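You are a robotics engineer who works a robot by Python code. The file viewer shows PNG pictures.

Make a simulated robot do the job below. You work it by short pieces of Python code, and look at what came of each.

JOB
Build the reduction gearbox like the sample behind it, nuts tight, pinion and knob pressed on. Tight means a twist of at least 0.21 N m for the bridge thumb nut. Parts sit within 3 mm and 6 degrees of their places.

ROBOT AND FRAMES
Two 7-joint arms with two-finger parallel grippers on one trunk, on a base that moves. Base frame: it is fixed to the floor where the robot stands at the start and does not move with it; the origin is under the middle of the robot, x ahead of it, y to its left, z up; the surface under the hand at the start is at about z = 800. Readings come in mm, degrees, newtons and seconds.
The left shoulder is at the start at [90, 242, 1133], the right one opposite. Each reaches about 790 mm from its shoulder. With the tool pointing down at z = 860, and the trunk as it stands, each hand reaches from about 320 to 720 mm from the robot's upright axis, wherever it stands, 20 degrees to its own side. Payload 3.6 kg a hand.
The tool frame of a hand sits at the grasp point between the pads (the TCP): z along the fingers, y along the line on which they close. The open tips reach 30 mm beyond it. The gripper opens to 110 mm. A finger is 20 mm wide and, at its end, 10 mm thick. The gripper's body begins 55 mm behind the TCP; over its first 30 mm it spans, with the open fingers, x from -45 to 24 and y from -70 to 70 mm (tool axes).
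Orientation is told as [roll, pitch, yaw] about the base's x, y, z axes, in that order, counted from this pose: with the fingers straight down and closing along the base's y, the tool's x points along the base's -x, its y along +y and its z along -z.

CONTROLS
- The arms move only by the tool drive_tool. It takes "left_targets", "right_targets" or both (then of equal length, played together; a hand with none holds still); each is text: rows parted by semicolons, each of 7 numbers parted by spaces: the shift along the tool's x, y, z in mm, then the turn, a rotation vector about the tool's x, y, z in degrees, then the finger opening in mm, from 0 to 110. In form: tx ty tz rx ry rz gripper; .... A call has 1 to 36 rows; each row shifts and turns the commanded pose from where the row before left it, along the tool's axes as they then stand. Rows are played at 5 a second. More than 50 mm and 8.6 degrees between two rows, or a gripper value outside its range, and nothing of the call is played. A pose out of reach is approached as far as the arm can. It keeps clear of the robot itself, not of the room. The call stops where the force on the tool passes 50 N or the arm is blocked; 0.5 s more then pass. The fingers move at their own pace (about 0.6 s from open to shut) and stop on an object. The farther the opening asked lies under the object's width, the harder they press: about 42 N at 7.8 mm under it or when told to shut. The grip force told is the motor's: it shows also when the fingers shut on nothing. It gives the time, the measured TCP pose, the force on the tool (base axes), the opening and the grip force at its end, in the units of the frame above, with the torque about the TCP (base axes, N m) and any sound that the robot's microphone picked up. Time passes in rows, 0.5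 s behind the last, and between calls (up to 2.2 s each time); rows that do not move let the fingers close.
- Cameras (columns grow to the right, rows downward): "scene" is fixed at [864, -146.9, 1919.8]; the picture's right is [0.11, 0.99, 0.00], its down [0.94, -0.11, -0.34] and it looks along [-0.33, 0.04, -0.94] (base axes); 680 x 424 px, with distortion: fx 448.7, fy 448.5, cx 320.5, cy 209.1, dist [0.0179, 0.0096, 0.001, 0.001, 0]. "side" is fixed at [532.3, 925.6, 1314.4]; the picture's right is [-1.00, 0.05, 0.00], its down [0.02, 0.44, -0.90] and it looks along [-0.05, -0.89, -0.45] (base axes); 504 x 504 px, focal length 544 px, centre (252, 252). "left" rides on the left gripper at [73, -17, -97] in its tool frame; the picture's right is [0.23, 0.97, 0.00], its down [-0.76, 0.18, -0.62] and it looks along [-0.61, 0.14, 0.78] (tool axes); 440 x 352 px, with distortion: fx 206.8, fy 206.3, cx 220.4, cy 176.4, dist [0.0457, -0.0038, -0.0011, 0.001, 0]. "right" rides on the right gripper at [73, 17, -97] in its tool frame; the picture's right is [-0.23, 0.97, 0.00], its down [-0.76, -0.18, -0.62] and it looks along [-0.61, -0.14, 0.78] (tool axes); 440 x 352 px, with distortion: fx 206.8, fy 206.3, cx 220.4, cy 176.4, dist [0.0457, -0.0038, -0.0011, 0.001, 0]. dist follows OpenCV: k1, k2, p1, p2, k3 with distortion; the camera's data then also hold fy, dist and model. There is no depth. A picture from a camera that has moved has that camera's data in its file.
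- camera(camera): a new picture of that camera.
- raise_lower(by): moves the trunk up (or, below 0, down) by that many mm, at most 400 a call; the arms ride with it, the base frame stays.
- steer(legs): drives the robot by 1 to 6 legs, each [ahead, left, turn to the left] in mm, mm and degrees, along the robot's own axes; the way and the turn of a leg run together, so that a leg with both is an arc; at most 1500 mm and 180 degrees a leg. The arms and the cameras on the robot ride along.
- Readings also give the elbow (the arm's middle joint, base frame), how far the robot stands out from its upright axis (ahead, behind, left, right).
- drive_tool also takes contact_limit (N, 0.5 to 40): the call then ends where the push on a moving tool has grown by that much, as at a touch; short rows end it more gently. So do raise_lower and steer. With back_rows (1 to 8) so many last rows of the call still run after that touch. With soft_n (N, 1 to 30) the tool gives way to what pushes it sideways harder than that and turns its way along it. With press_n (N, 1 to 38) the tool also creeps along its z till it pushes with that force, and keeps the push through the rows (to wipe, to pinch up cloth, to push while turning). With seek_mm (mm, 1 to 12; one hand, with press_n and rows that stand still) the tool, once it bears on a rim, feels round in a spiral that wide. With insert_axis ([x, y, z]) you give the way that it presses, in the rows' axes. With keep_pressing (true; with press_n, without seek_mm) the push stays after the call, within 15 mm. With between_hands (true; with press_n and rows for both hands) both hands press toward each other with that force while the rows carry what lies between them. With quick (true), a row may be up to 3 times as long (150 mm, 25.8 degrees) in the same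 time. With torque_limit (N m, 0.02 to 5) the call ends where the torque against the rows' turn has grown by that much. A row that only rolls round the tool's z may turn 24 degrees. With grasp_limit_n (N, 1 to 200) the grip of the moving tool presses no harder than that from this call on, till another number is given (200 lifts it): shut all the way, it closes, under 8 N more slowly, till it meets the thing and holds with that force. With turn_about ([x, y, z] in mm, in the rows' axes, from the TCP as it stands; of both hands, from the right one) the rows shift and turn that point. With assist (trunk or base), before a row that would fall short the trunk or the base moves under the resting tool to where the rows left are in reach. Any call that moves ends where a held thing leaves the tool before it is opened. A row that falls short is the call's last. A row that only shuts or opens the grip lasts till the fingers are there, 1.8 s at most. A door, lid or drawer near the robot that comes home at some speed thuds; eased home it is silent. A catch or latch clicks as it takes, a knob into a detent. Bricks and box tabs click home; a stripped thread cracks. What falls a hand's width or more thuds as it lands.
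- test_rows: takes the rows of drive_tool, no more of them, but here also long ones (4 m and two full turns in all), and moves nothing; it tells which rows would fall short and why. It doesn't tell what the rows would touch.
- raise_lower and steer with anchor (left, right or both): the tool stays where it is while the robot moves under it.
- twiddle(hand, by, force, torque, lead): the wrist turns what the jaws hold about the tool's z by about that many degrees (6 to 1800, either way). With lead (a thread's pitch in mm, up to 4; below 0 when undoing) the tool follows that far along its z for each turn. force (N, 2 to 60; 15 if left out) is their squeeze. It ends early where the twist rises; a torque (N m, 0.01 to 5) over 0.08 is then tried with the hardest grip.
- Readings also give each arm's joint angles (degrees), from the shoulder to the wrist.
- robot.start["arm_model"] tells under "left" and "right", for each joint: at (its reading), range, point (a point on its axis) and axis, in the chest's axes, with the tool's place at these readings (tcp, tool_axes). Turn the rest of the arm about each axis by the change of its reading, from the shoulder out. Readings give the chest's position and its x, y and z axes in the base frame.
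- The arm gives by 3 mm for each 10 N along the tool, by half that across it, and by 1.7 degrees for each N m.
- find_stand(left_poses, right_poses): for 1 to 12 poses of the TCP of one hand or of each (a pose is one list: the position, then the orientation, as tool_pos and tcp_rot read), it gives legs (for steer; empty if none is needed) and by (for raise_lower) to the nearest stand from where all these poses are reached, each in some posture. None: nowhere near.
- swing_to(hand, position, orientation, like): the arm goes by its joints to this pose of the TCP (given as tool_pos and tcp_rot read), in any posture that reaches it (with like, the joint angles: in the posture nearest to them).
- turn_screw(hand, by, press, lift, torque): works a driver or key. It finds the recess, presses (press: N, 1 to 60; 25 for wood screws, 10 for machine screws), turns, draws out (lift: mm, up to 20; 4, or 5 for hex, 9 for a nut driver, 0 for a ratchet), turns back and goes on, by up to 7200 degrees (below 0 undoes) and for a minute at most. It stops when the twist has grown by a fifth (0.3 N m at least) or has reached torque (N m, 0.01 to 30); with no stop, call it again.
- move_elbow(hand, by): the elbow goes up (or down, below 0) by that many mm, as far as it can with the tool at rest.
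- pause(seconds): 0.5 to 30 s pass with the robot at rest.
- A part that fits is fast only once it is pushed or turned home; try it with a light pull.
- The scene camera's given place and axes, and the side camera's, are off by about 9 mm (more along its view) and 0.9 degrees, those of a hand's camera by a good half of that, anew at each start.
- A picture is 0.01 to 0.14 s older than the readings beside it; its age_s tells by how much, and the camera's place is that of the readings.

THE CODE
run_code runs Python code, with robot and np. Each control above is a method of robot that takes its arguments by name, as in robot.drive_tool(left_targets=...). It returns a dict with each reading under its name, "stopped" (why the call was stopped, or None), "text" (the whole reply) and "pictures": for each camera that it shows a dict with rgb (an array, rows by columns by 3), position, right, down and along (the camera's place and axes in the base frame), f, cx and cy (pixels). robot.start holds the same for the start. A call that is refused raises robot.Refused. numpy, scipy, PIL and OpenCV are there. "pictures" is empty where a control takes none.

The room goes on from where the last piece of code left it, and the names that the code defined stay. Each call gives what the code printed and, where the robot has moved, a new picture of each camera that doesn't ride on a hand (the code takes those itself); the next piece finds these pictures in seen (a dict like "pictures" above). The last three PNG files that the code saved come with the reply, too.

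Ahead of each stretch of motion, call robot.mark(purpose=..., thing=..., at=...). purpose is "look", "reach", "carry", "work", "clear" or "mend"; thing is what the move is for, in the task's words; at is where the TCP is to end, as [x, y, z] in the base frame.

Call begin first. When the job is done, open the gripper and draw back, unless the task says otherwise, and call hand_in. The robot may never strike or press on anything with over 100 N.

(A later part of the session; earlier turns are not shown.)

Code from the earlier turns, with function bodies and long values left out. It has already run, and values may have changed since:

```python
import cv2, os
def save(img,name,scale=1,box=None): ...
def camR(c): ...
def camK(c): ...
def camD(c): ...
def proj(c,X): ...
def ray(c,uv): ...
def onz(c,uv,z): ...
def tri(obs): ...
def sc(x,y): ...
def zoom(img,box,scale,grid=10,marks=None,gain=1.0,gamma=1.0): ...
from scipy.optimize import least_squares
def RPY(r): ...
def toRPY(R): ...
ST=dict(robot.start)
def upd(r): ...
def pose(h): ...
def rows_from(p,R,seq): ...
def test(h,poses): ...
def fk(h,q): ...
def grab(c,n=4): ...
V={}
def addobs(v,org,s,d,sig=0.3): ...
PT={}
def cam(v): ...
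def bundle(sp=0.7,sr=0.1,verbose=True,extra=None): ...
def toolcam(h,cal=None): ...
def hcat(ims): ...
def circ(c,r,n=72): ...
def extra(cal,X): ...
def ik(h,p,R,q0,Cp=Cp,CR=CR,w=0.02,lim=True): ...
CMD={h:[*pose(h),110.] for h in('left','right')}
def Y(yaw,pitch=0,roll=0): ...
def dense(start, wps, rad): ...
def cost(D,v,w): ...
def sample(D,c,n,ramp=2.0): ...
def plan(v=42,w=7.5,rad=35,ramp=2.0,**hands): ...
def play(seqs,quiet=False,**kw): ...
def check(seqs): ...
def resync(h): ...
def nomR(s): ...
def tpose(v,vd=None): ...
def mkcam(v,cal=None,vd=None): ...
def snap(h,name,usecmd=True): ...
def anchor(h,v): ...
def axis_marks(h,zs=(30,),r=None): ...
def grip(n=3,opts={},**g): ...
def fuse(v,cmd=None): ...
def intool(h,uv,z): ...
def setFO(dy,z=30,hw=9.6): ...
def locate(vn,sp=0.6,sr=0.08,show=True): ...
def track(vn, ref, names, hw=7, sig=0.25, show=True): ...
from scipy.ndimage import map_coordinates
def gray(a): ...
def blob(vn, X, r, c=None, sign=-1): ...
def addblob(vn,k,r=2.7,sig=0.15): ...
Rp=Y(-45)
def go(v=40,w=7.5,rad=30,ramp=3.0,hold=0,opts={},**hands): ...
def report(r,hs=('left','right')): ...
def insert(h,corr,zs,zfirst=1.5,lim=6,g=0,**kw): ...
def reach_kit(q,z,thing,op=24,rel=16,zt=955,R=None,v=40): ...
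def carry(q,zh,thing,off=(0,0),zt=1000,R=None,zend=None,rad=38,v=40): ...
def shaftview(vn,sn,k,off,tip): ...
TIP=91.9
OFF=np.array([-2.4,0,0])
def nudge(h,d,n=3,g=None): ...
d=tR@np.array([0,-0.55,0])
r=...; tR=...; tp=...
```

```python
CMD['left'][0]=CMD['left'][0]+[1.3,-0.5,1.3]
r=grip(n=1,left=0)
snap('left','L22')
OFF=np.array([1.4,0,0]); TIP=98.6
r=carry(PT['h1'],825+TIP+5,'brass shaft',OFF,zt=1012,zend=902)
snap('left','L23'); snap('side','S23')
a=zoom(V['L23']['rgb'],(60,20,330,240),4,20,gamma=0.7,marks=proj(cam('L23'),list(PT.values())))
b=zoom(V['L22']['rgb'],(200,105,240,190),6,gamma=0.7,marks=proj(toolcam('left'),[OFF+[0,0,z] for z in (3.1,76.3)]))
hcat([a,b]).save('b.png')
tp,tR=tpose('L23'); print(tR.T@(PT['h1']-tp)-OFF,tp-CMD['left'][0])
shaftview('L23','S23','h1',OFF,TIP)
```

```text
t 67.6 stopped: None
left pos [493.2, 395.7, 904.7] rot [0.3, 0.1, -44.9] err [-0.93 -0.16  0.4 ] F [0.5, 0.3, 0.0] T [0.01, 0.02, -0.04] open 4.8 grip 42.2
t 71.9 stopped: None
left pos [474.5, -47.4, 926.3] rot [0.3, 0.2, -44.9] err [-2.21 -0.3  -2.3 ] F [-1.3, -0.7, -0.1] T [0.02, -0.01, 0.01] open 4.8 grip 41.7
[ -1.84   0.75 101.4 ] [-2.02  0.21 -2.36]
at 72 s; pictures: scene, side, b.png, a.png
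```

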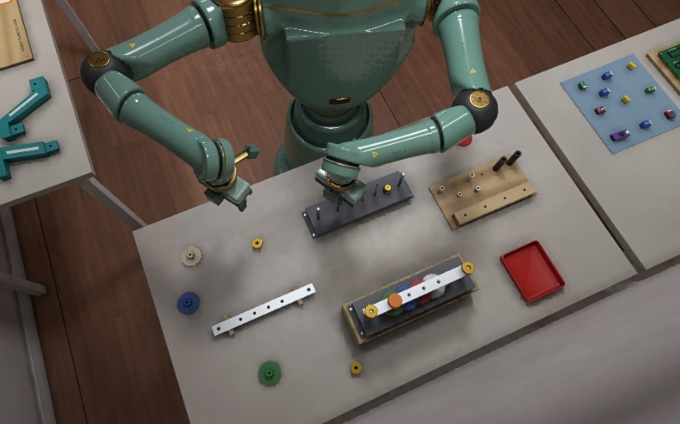

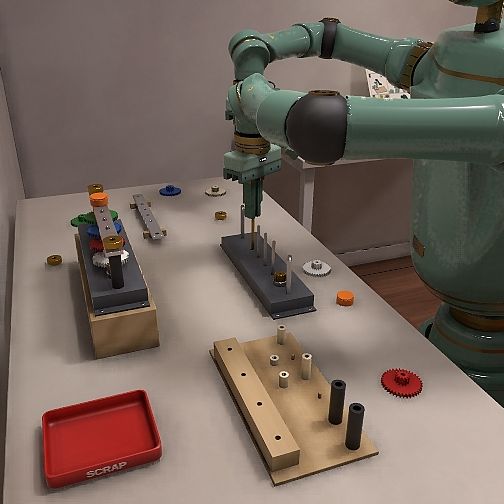

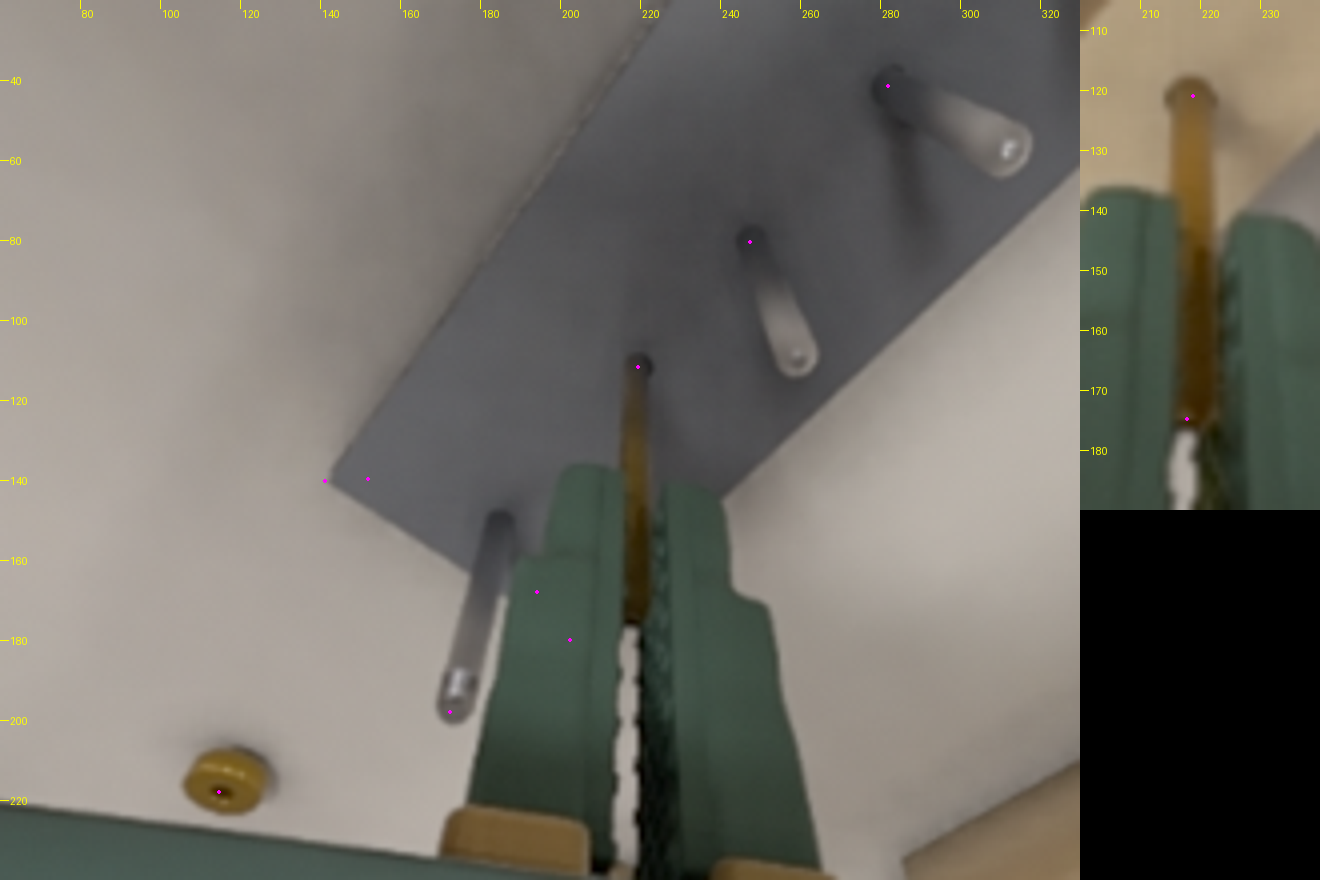

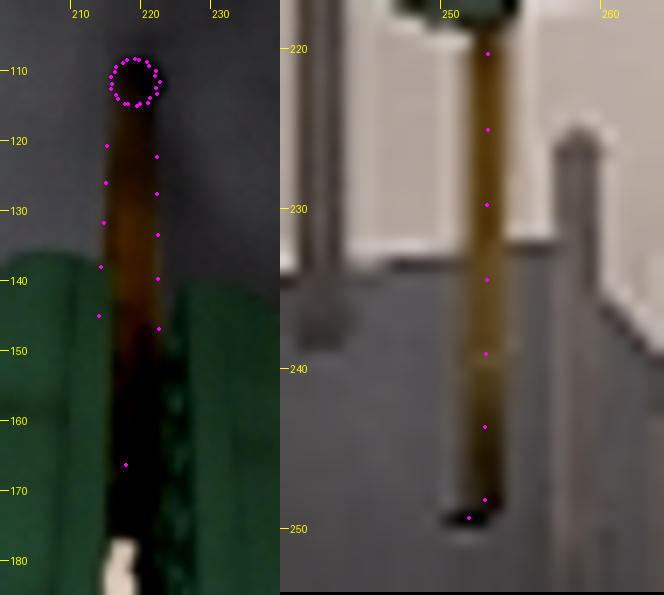

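```python
d=tR@np.array([-1.55,1.1,0])*0.8
r=insert('left',d,[0,0.3,1.5,3,5,8,12,16,20,23,25.5],lim=10)
snap('left','L24')
zoom(V['L24']['rgb'],(140,60,300,220),4,20,gamma=0.7,marks=proj(cam('L24'),list(PT.values()))).save('a.png')
```

```text
t 74.5 stopped: None
left pos [476.8, -47.3, 902.5] rot [0.3, 0.3, -45.1] err [-1.41  0.05 -0.6 ] F [-0.1, 2.8, 1.8] T [0.19, 0.08, 0.02] open 4.8 grip 42.0
at 74 s; pictures: scene, side, a.png
```

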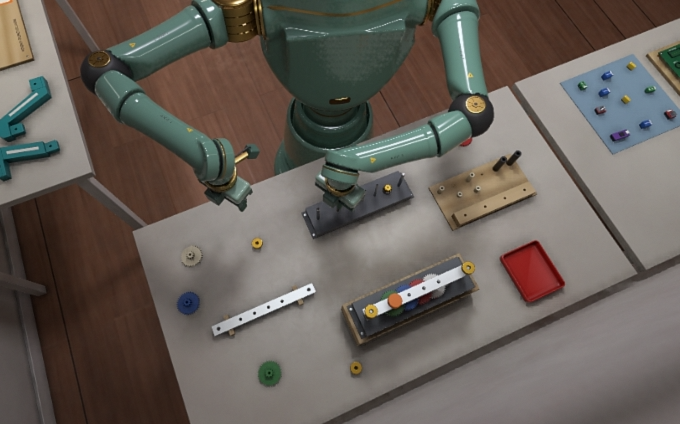

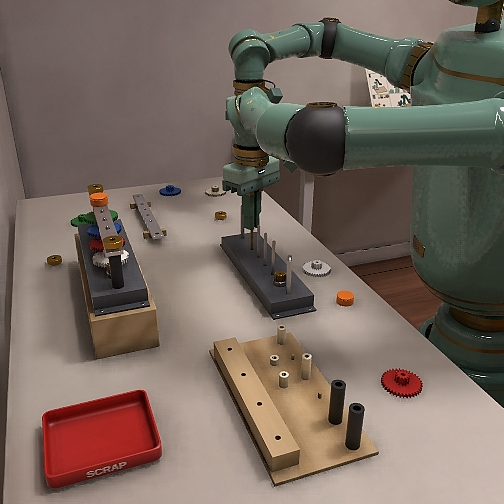

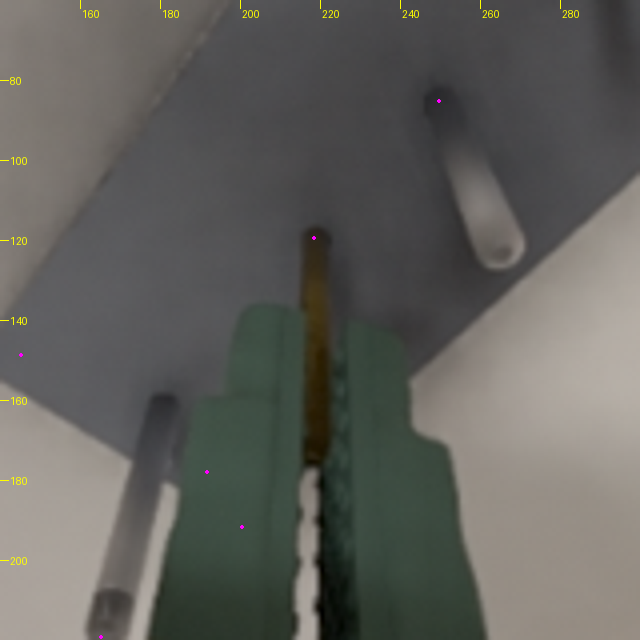

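```python
print(onz(cam('L23'),(259.3,109.3),890.3)-PT['h2'],onz(cam('L23'),(312,57.5),890.3)-PT['h3'])
CMD['left'][0]=CMD['left'][0]+[-0.8,0,-1.0]
ZB=804.9
r=reach_kit(PT['sp4'],ZB+8+30,'tallest spacer',op=25,zt=962)
snap('left','L25')
def topfix(vn,k,r=3.3):
    tp,tR=tpose(vn); uv,X,con=blob(vn,PT[k],r); o=tR.T@(X-tp); print(k,'in tool',o,'moved',X-PT[k],'contrast',round(con)); return o,uv
o,uv=topfix('L25','sp4')
zoom(V['L25']['rgb'],(170,110,270,210),5,gamma=0.8,marks=[uv]+list(proj(toolcam('left'),circ(o,6.75,16)))+list(proj(toolcam('left'),circ(o+[0,0,37],6.75,16)))).save('a.png')
```

```text
[ 0.33  0.34 65.46] [ 0.57  0.34 65.46]
t 79.1 stopped: None
left pos [419.5, 323.1, 842.8] rot [0.1, 0.4, -45.1] err [-2.1   2.73 -0.1 ] F [0.7, 0.3, 0.3] T [0.01, -0.01, -0.02] open 24.7 grip 0.0
sp4 in tool [-3.06  1.4   1.25] moved [1.36 1.3  0.  ] contrast 35
at 79 s; pictures: scene, side, a.png
```

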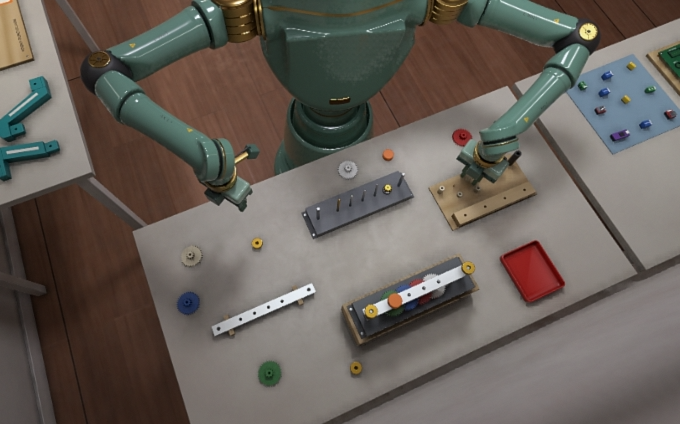

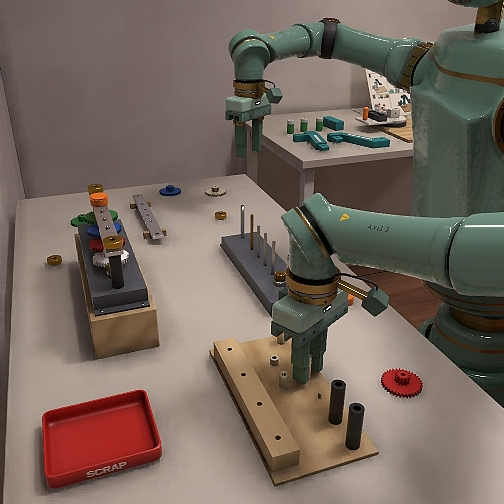

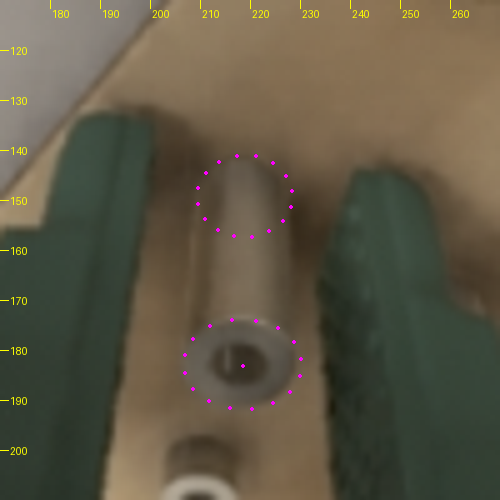

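```python
def close_on(h,o,g0,gain=0.75,dz=0,gc=0):
    p,R,_=CMD[h]; d=R@np.array([o[0],o[1],0])*gain+[0,0,dz]
    if np.linalg.norm(d)<0.6: return grip(n=1,**{h:gc})
    return play({h:[(p+d*0.7,R,g0),(p+d,R,g0-3),(p+d,R,gc),(p+d,R,gc),(p+d,R,gc)]})
def inhand(h,vn,z,guess=(0,0),r=3.3):
    uv,X,con=blob(vn,[guess[0],guess[1],z],r,c=toolcam(h)); print('in hand',X,round(con)); return X,uv
r=close_on('left',o,22)
snap('left','L26'); tp,tR=tpose('L26'); ZT=tp[2]-PT['sp4'][2]
X,uv=inhand('left','L26',ZT)
OFF=X*[1,1,0]; BOT=ZT+37
r=carry(PT['h1'],899+BOT+16,'tallest spacer',OFF,zt=975,zend=825+BOT)
snap('left','L27'); tp,tR=tpose('L27')
X,uv=inhand('left','L27',ZT)
top=PT['h1']+[0,0,74]
print('shaft top in tool',tR.T@(top-tp))
c=toolcam('left')
zoom(V['L27']['rgb'],(195,100,245,195),8,gamma=0.7,marks=[uv]+list(proj(c,circ(X,6.4,16)))+list(proj(c,circ(X+[0,0,37],6.4,16)))+list(proj(cam('L27'),circ(top-[0,0,4],3,10)))+list(proj(cam('L27'),[top]))+list(proj(cam('L27'),circ(PT['h1'],3.2,10)))).save('a.png')
```

```text
t 80.6 stopped: None
left pos [422.0, 320.3, 844.3] rot [0.5, 0.0, -45.1] err [-1.97  0.81  1.4 ] F [1.1, 0.2, 1.1] T [-0.03, -0.05, 0.02] open 10.9 grip 42.0
in hand [-0.91  5.5   2.55] 16
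t 84.4 stopped: None
left pos [469.2, -50.6, 954.7] rot [0.2, 0.2, -45.0] err [-1.99 -1.25  0.15] F [0.5, 0.3, -0.2] T [0.02, -0.02, 0.02] open 10.9 grip 41.7
in hand [-0.86 -2.37  2.55] 35
shaft top in tool [-2.03  6.99 55.88]
at 84 s; pictures: scene, side, a.png
```

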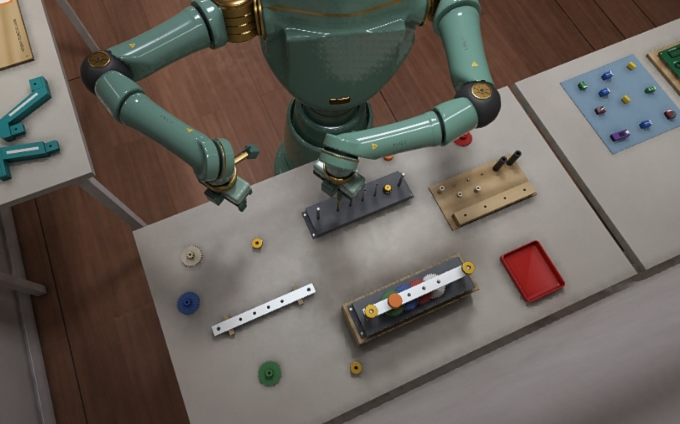

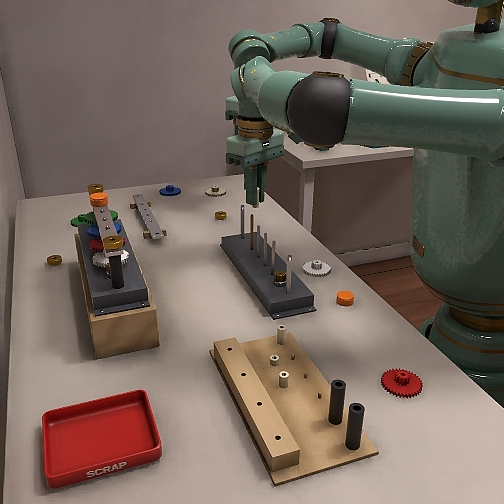

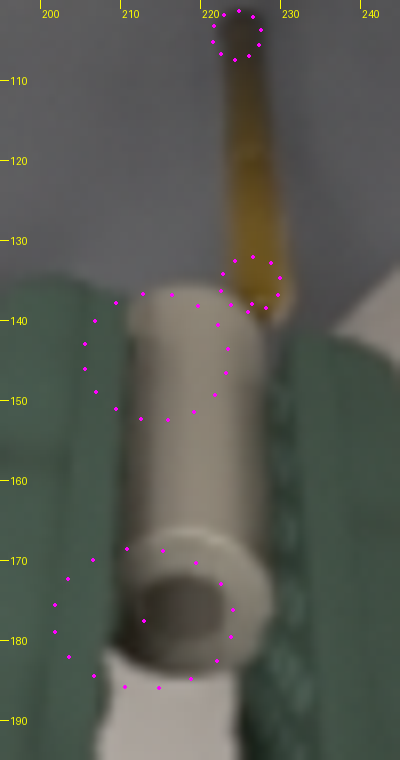

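```python
def ringfit(img,c,X,r,dr=1.2,sign=1,ang=None,it=4,ax=None):
    # centre of a level circle of radius about r by its edge; sign=+1: brighter outside
    I=cv2.GaussianBlur(gray(img),(0,0),0.6); X=np.array(X,float)
    a=np.radians(np.arange(0,360,7.5) if ang is None else np.array(ang)); D=np.c_[np.cos(a),np.sin(a),0*a]
    for i in range(it):
        s=np.linspace(r-dr,r+dr,41); q=proj(c,(X+D[:,None,:]*s[None,:,None]).reshape(-1,3))
        p=map_coordinates(I,[q[:,1]-.5,q[:,0]-.5],order=3,mode='nearest',prefilter=False).reshape(len(a),-1)
        g=sign*np.gradient(np.log(p+15),axis=1); j=g.argmax(1); w=np.clip(g.max(1),0,None)*((j>0)&(j<40)); rr=s[j]
        w=np.minimum(w,np.percentile(w,70))/(np.percentile(w,70)+1e-9)
        f=least_squares(lambda x:np.r_[np.sqrt(w)*(x[0]*D[:,0]+x[1]*D[:,1]+x[2]-rr),0.7*(x[2]-r)],[0,0,r],loss='soft_l1',f_scale=0.15)
        X[:2]+=f.x[:2]
    return X,f.x[2],np.sqrt(np.average((f.x[0]*D[:,0]+f.x[1]*D[:,1]+f.x[2]-rr)**2,weights=w+1e-9))
def inhand(h,vn,z,guess=(0,0),r=3.3):
    X,rr,e=ringfit(V[vn]['rgb'],toolcam(h),[guess[0],guess[1],z],r); print('in hand',X,'r %.2f rms %.2f'%(rr,e)); return X
X=inhand('left','L27',ZT); print(intool('left',(217.7,176.1),ZT))
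top_t=intool('left',(227.2,138.4),55.9); print(top_t)
d=tR@((top_t-X)*[1,1,0])*0.9; d[2]=-12
r=nudge('left',d,4)
snap('left','L28'); snap('side','S28'); tp,tR=tpose('L28')
print('shaft top in tool',tR.T@(top-tp))
a=zoom(V['L28']['rgb'],(195,100,245,195),7,gamma=0.7,marks=list(proj(c,circ(X,6.2,16)))+list(proj(c,circ(X+[0,0,37],6.2,16)))+list(proj(cam('L28'),circ(PT['h1'],3.2,10)))+list(proj(cam('L28'),[PT['h1']+[0,0,z] for z in range(0,75,10)])))
u=proj(cam('S28'),top)[0]
b=zoom(V['S28']['rgb'],(u[0]-12,u[1]-20,u[0]+12,u[1]+20),16,gamma=0.8,marks=proj(cam('S28'),[top,top-[0,0,20],tp+tR@(X+[0,0,37]),tp+tR@(X+[0,0,32])]))
hcat([a,b]).save('a.png')
```

```text
in hand [0.89 0.14 2.55] r 2.93 rms 0.08
[0.86 0.01 2.55]
[-2.25  7.65 55.9 ]
t 85.5 stopped: None
left pos [475.7, -47.5, 942.7] rot [0.2, 0.2, -45.0] err [-2.27 -0.93  0.15] F [0.7, -0.1, 0.8] T [-0.06, 0.03, 0.03] open 10.9 grip 42.0
shaft top in tool [ 1.77  0.8  44.11]
at 86 s; pictures: scene, side, a.png
```

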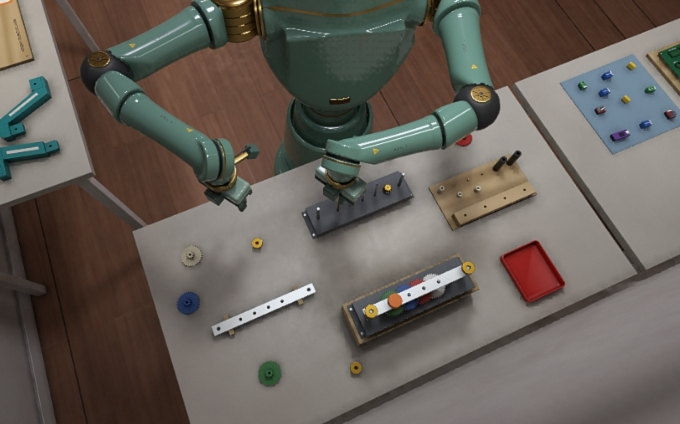

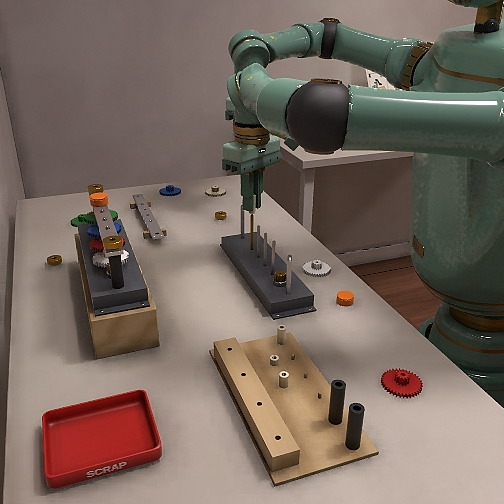

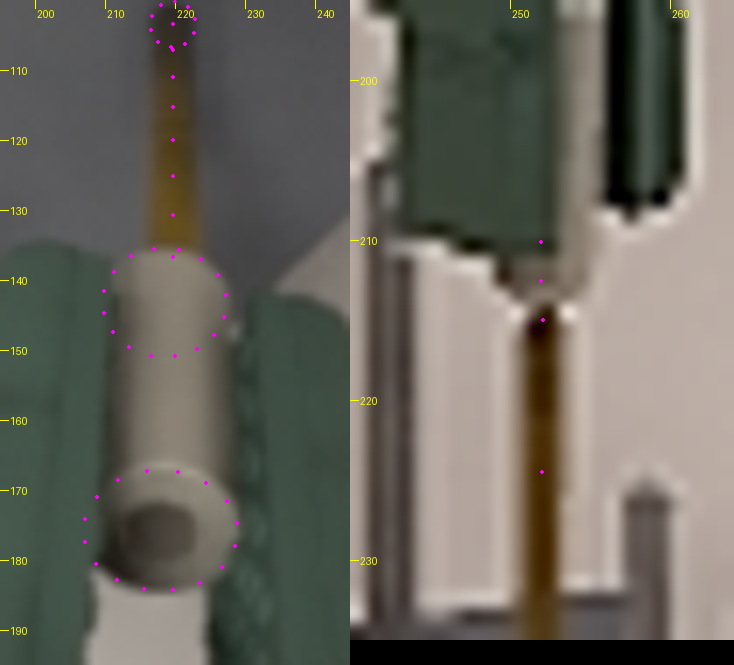

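```python
d=tR@np.array([0.7,0.85,0])
def slide(h,d,gap,depth,lim=8,extra=1.5):
    zs=[min(1,gap/3),max(gap-1.5,gap/2),gap+1,gap+4]+list(np.linspace(gap+4,gap+depth-3,int(np.ceil((depth-7)/5))+1)[1:])+[gap+depth-0.5,gap+depth+extra]
    return insert(h,d,zs,lim=lim)
r=slide('left',d,4.5,74)
snap('left','L29')
zoom(V['L29']['rgb'],(140,60,300,220),3,20,gamma=0.7,marks=proj(cam('L29'),list(PT.values()))).save('a.png')
```

```text
t 89.7 stopped: None
left pos [477.4, -47.3, 864.3] rot [0.2, 0.2, -45.0] err [-0.68 -1.83  1.75] F [0.0, 1.0, 5.4] T [0.04, 0.01, 0.0] open 10.9 grip 42.0
at 90 s; pictures: scene, side, a.png
```

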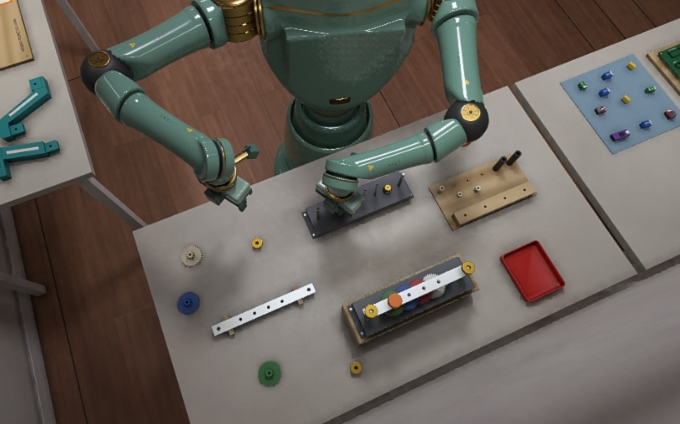

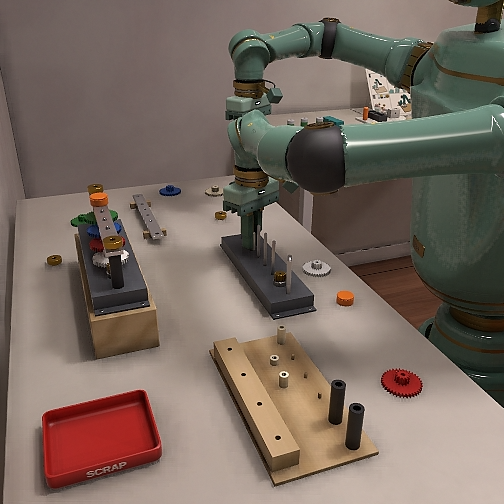

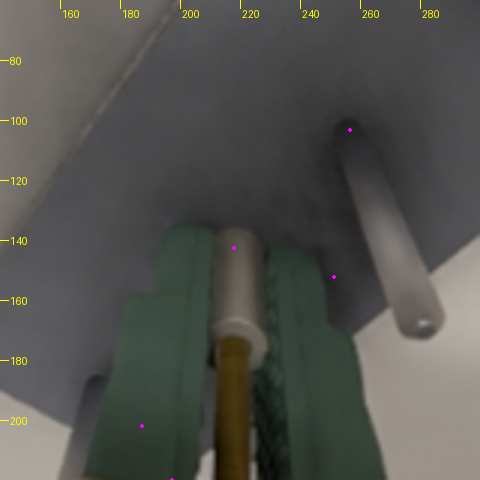

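```python
CMD['left'][0]=CMD['left'][0]+[-1.3,-0.5,0]
def topfix(vn,k,r=3.1,dr=1.5):
    tp,tR=tpose(vn); o=tR.T@(PT[k]-tp); h=V[vn]['name']
    best=min((ringfit(V[vn]['rgb'],toolcam(h),o+[dx,dy,0],r,dr) for dx,dy in((0,0),(1.5,0),(-1.5,0),(0,1.5),(0,-1.5))),key=lambda t:t[2]+0.3*abs(t[1]-r))
    print(k,'expected',o,'seen',best[0],'r %.2f rms %.2f'%best[1:]); return best[0],best[2]
def tube_view(vn,sn,X,ht,hk,stop,ro=6.2,fn='a.png'):
    tp,tR=tpose(vn); c=toolcam(V[vn]['name']); top=PT[hk]*[1,1,0]+[0,0,stop]; base=PT[hk]*[1,1,0]+[0,0,ZP]
    print('shaft top - part, tool axes',tR.T@(top-tp)-X-[0,0,ht])
    a=zoom(V[vn]['rgb'],(195,95,245,190),7,gamma=0.7,marks=list(proj(c,circ(X,ro,16)))+list(proj(c,circ(X+[0,0,ht],ro,16)))+list(proj(cam(vn),circ(base,3.2,10)))+list(proj(cam(vn),[top-[0,0,z] for z in range(0,60,10)])))
    u=proj(cam(sn),top)[0]
    b=zoom(V[sn]['rgb'],(u[0]-12,u[1]-22,u[0]+12,u[1]+18),16,gamma=0.8,marks=proj(cam(sn),[top,top-[0,0,20],tp+tR@(X+[0,0,ht]),tp+tR@(X+[0,0,ht-5])]))
    hcat([a,b]).save(fn)
ZP=824.85
def fetch_tube(k,ht,ztcp,hk,stop,thing,tag,rel=20,r_in=3.1,op=25,gap=7,ro=6.2):
    global X,BOT
    r=reach_kit(PT[k],ztcp,thing,op=op,rel=rel,zt=962)
    snap('left',tag+'a'); o,e=topfix(tag+'a',k,r_in)
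    if e>0.3 or np.hypot(*o[:2])>5:
        zoom(V[tag+'a']['rgb'],(170,110,270,210),5,gamma=0.8,marks=proj(toolcam('left'),circ(o,r_in,16))).save('a.png'); print('CHECK'); return
    r=close_on('left',o,op-3)
    snap('left',tag+'b'); tp,tR=tpose(tag+'b'); ZT=tp[2]-PT[k][2]
    X=inhand('left',tag+'b',ZT,(o[0]*0.2,0),r_in); X[1]=np.clip(X[1],-.3,.3); BOT=ZT+ht
    r=carry(PT[hk],stop+BOT+gap,thing,X*[1,1,0],zt=max(972,stop+BOT+45),zend=ZP+BOT)
    snap('left',tag+'c'); snap('side',tag+'s')
    X=inhand('left',tag+'c',ZT,X[:2],r_in)
    tube_view(tag+'c',tag+'s',X,ht,hk,stop,ro)
fetch_tube('sp3',28,840,'h2',890.6,'28 mm spacer','T3')
```

```text
t 94.4 stopped: None
left pos [448.3, 237.8, 839.9] rot [0.0, 0.1, -45.1] err [ 1.17  1.24 -0.1 ] F [0.4, 0.4, -0.2] T [-0.01, 0.02, -0.02] open 24.1 grip 0.0
sp3 expected [ 0.27 -1.32  7.44] seen [-0.11 -0.8   7.44] r 2.96 rms 0.07
t 96.0 stopped: None
left pos [447.1, 236.7, 841.1] rot [0.0, 0.1, -45.1] err [0.34 0.62 1.1 ] F [0.1, -0.1, 1.2] T [0.03, -0.01, 0.01] open 11.0 grip 42.4
in hand [-0.41 -0.11  8.51] r 3.02 rms 0.45
t 99.3 stopped: None
left pos [463.7, -13.7, 933.0] rot [0.0, 0.1, -45.1] err [-1.42 -2.41 -1.11] F [0.2, 0.1, 0.1] T [-0.01, -0.01, 0.01] open 11.0 grip 42.1
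in hand [-0.28  0.03  8.51] r 2.98 rms 0.07
shaft top - part, tool axes [0.58 2.38 6.37]
at 99 s; pictures: scene, side, a.png
```

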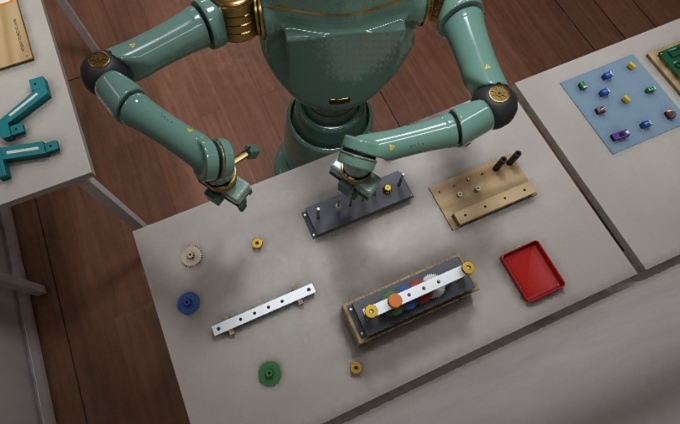

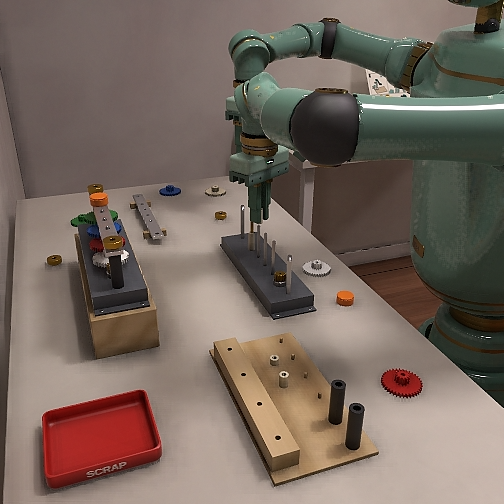

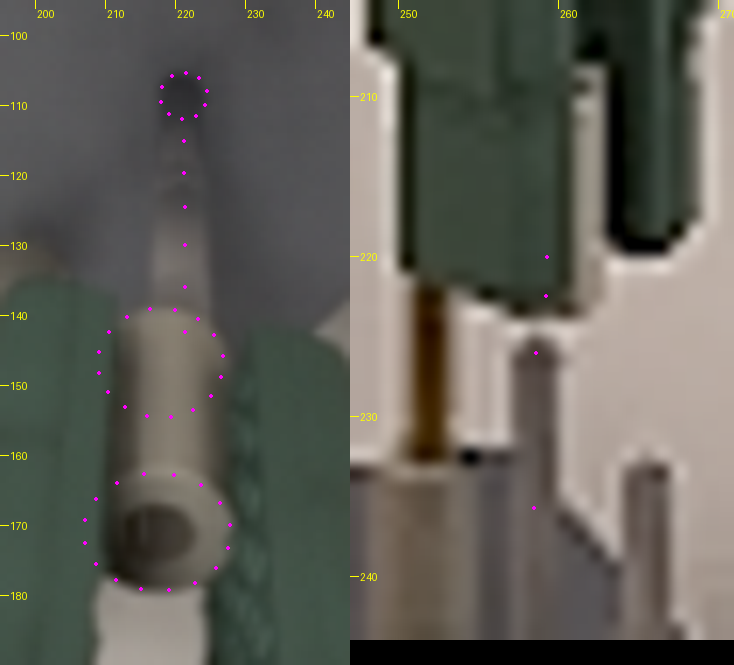

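```python
tp,tR=tpose('T3c')
r=slide('left',tR@np.array([0.2,2.1,0])*0.8,6.3,65.8,extra=1)
if r['stopped'] is None and abs(ST['left_tool_pos'][2]-(ZP+BOT))<2:
    fetch_tube('sp2',19,838,'h3',890.6,'19 mm spacer','T2')
```

```text
t 103.2 stopped: None
left pos [465.9, -11.9, 861.9] rot [-0.2, 0.0, -45.1] err [-0.29 -1.91  0.89] F [-2.0, -1.7, 1.2] T [-0.04, 0.1, 0.03] open 11.0 grip 42.0
t 108.1 stopped: None
left pos [455.9, 334.1, 839.9] rot [0.0, 0.2, -45.3] err [ 1.19 -1.57  1.9 ] F [1.0, 0.1, -1.0] T [-0.05, 0.02, -0.03] open 23.9 grip 0.1
sp2 expected [ 1.62  0.24 16.2 ] seen [ 1.63  0.62 16.2 ] r 2.89 rms 0.19
t 109.7 stopped: None
left pos [454.7, 336.0, 836.7] rot [-0.1, 0.2, -45.3] err [ 0.53 -0.87 -1.3 ] F [-0.1, -1.4, 1.1] T [0.01, -0.02, 0.0] open 11.1 grip 41.7
in hand [ 0.5   0.23 14.36] r 2.79 rms 0.34
t 113.2 stopped: None
left pos [454.6, 20.6, 929.5] rot [-0.1, 0.2, -45.3] err [-0.42 -1.71 -1.46] F [-0.4, -0.1, 0.3] T [0.01, -0.03, -0.01] open 11.1 grip 42.3
in hand [ 0.26  0.23 14.36] r 2.93 rms 0.14
shaft top - part, tool axes [1.2  1.11 5.46]
at 113 s; pictures: scene, side, a.png
```

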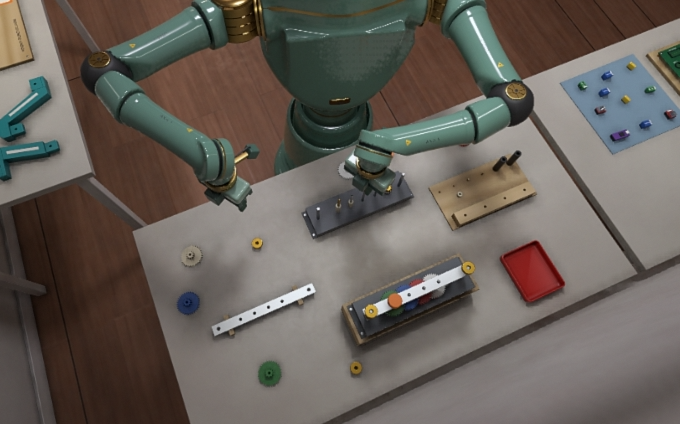

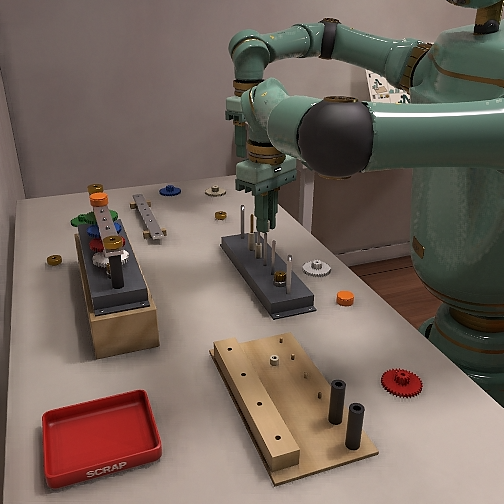

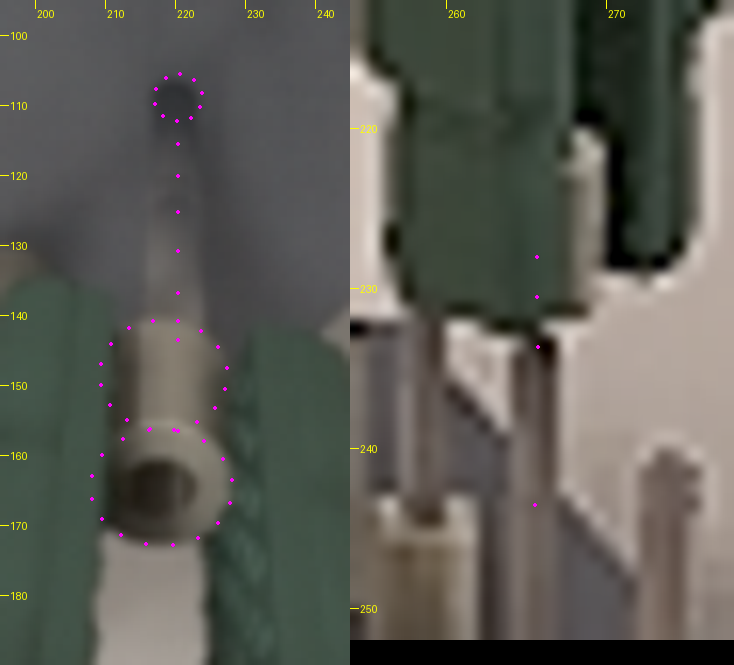

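```python
tp,tR=tpose('T2c')
r=slide('left',tR@np.array([0.6,0.8,0])*0.85,5.5,65.8,extra=1)
if r['stopped'] is None and abs(ST['left_tool_pos'][2]-(ZP+BOT))<2:
    CMD['left'][0]=CMD['left'][0]+[0,-1.2,0]
    fetch_tube('sp1',10,837,'h4',890.6,'10 mm spacer','T1')
```

```text
t 117.4 stopped: None
left pos [454.4, 23.2, 858.5] rot [0.0, 0.1, -45.3] err [-0.75  0.05 -0.16] F [-0.2, 0.2, 1.4] T [0.0, -0.04, 0.02] open 11.1 grip 42.0
t 121.4 stopped: None
left pos [463.6, 287.9, 837.5] rot [0.0, -0.1, -45.2] err [0.77 0.91 0.5 ] F [0.2, 0.4, -0.3] T [0.01, 0.0, 0.05] open 24.4 grip 0.0
sp1 expected [-0.18 -2.05 22.52] seen [-0.28 -2.25 22.52] r 2.90 rms 0.13
t 122.9 stopped: None
left pos [462.8, 286.9, 838.7] rot [0.0, -0.1, -45.2] err [1.02 1.25 1.7 ] F [0.2, 0.2, 0.0] T [-0.02, 0.0, -0.02] open 11.9 grip 42.0
in hand [ 0.31 -0.37 23.36] r 3.39 rms 0.26
t 126.0 stopped: None
left pos [446.2, 56.1, 930.4] rot [0.0, -0.1, -45.2] err [ 1.34 -1.06 -0.56] F [0.5, -0.4, 0.2] T [0.01, 0.01, 0.01] open 11.9 grip 41.6
in hand [-0.03 -0.09 23.36] r 2.88 rms 0.18
shaft top - part, tool axes [ 1.51 -0.47  7.04]
at 126 s; pictures: scene, side, a.png
```

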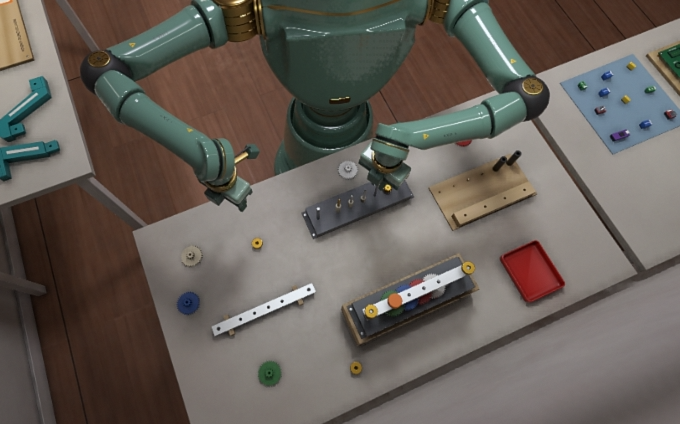

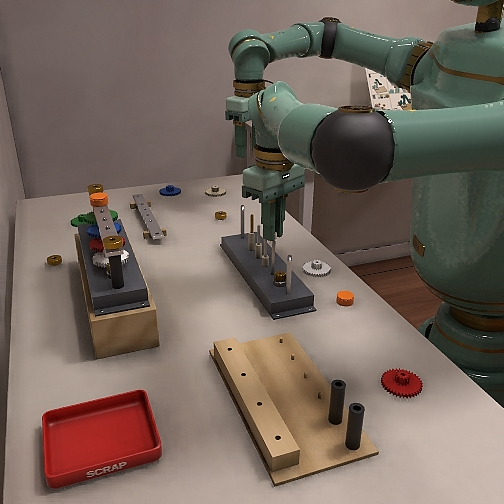

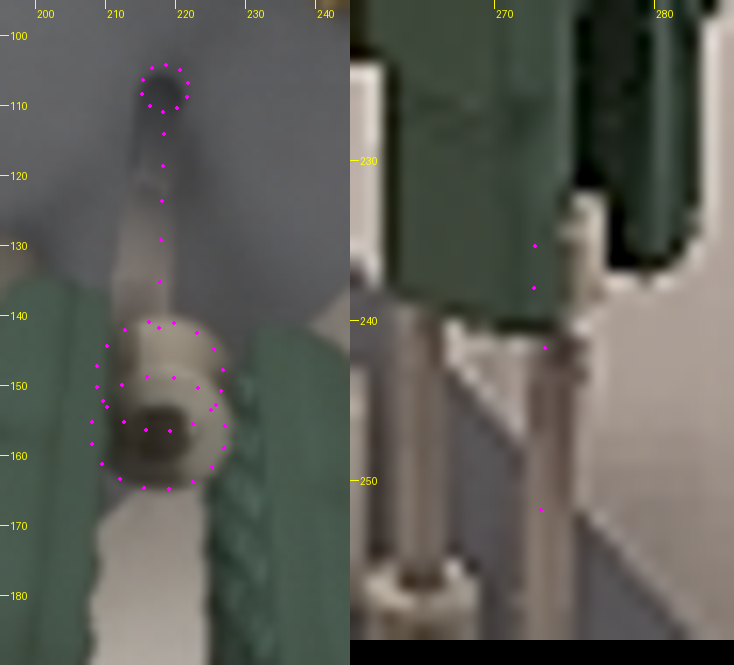

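```python
def topmarks(vn,ks=('h1','h2','h3','h4')):
    m=[]
    for k in ks:
        z=899 if k=='h1' else 890.6
        m+=list(proj(cam(vn),circ([*PT[k][:2],z-3],3,10)))+list(proj(cam(vn),[[*PT[k][:2],z],PT[k]]))
    return m
ims=[]
for vn in('T2c','T3c','L19'):
    u=proj(cam(vn),[*PT['h4'][:2],880])[0]
    ims.append(zoom(V[vn]['rgb'],(u[0]-30,u[1]-35,u[0]+22,u[1]+25),8,gamma=0.7,marks=topmarks(vn)))
hcat(ims).save('a.png')
```

```text
at 126 s; pictures: a.png
```

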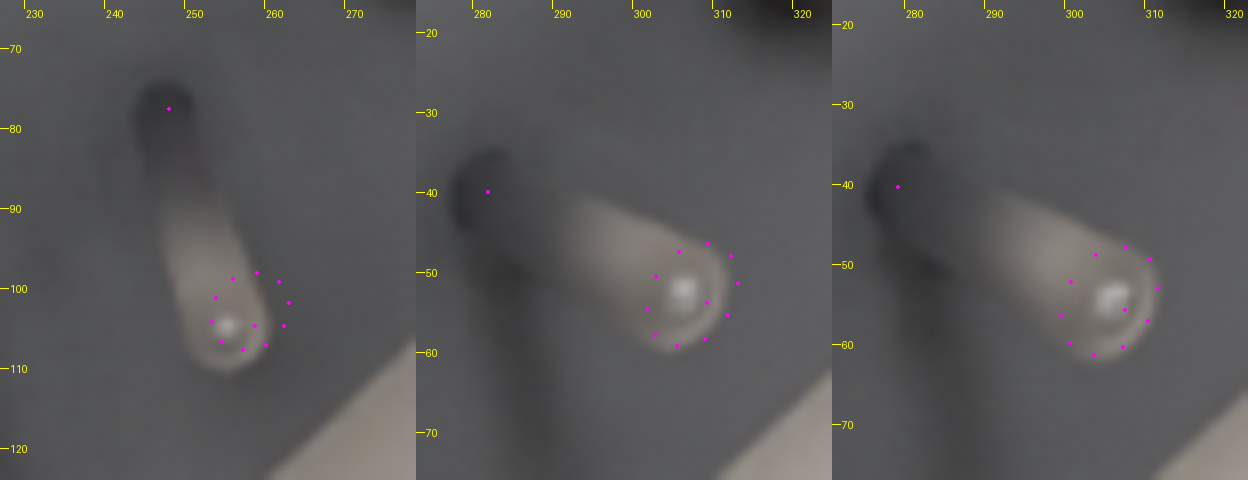

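```python
def slide2(h,dtop,dbase,gap,depth,lim=8,extra=1.0,n_back=20):
    p,R,g=CMD[h]
    zs=[min(1,gap/3),max(gap-1.5,gap/2),gap+1,gap+4]+list(np.linspace(gap+4,gap+depth-3,int(np.ceil((depth-7)/5))+1)[1:])+[gap+depth-0.5,gap+depth+extra]
    seq=[]
    for z in zs:
        f=np.clip((z-gap-4)/n_back,0,1); d=np.array(dtop)*(1-f)+np.array(dbase)*f
        seq.append((p+[d[0],d[1],-z],R,g))
    return play({h:seq},contact_limit=lim)
tp,tR=tpose('T1c')
r=slide2('left',tR@np.array([0,-2.2,0]),tR@np.array([0.8,-0.8,0]),7,65.8)
print(ZP+BOT)
```

```text
t 129.9 stopped: None
left pos [442.7, 57.3, 858.9] rot [0.0, -0.2, -45.2] err [-1.03  0.14  1.74] F [0.2, -2.6, 1.4] T [-0.06, -0.01, -0.02] open 11.9 grip 42.1
858.2069892672481
at 130 s; pictures: scene, side
```

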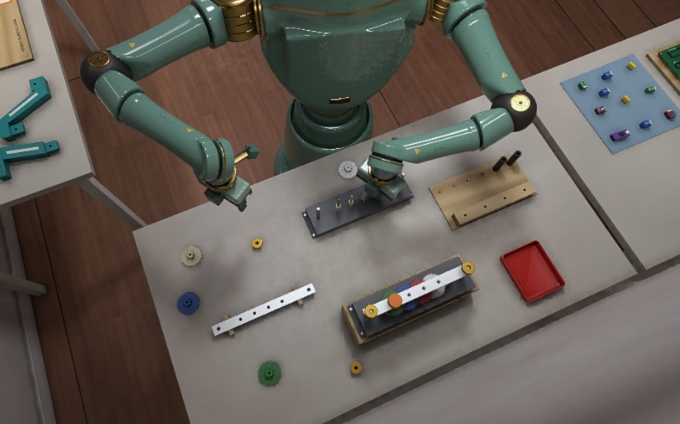

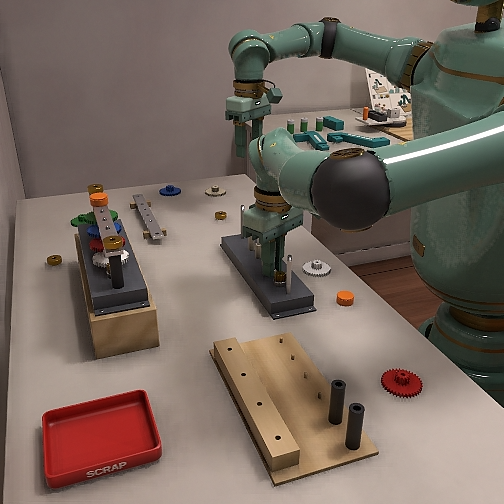

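```python
robot.mark(purpose='clear',thing='10 mm spacer',at=[444,57,945])
r=grip(n=1,left=20,opts=dict(quiet=True))
p=CMD['left'][0]
r=go(left=[([p[0],p[1],945],None,None)],ramp=2)
snap('left','G0')
robot.mark(purpose='reach',thing='white gear',at=[*PT['white'][:2],838])
q=PT['white']
r=go(left=[([q[0],q[1],945],Rp,32),([q[0],q[1],838.5],None,None)],rad=45,hold=1)
snap('left','G1'); snap('side','G1s'); snap('scene','G1c')
o,e=topfix('G1','white',3.1)
a=zoom(V['G0']['rgb'],(140,0,330,200),4.5,20,gamma=0.7,marks=topmarks('G0')+list(proj(cam('G0'),[PT[k] for k in('mpin','stud1','pcf1','scf1')])))
b=zoom(V['G1']['rgb'],(160,95,280,215),5,20,gamma=0.8,marks=list(proj(toolcam('left'),circ(o,3,10)))+list(proj(toolcam('left'),circ(o+[0,0,11],28.5,36))))
hcat([a,b]).save('a.png')
```

```text
t 132.0 stopped: None
left pos [443.6, 57.7, 944.2] rot [0.4, 0.1, -45.2] err [-0.13  0.54 -0.8 ] F [0.1, 0.0, 0.1] T [0.04, 0.02, 0.0] open 19.5 grip 0.1
t 134.1 stopped: None
left pos [351.8, -2.0, 837.5] rot [-0.1, 0.0, -44.9] err [-0.46 -1.49 -1.  ] F [-0.1, -0.1, -0.9] T [-0.01, -0.03, 0.01] open 32.4 grip 0.1
white expected [ 0.81  1.33 21.04] seen [ 0.38  0.44 21.04] r 2.66 rms 0.26
at 134 s; pictures: scene, side, a.png
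```

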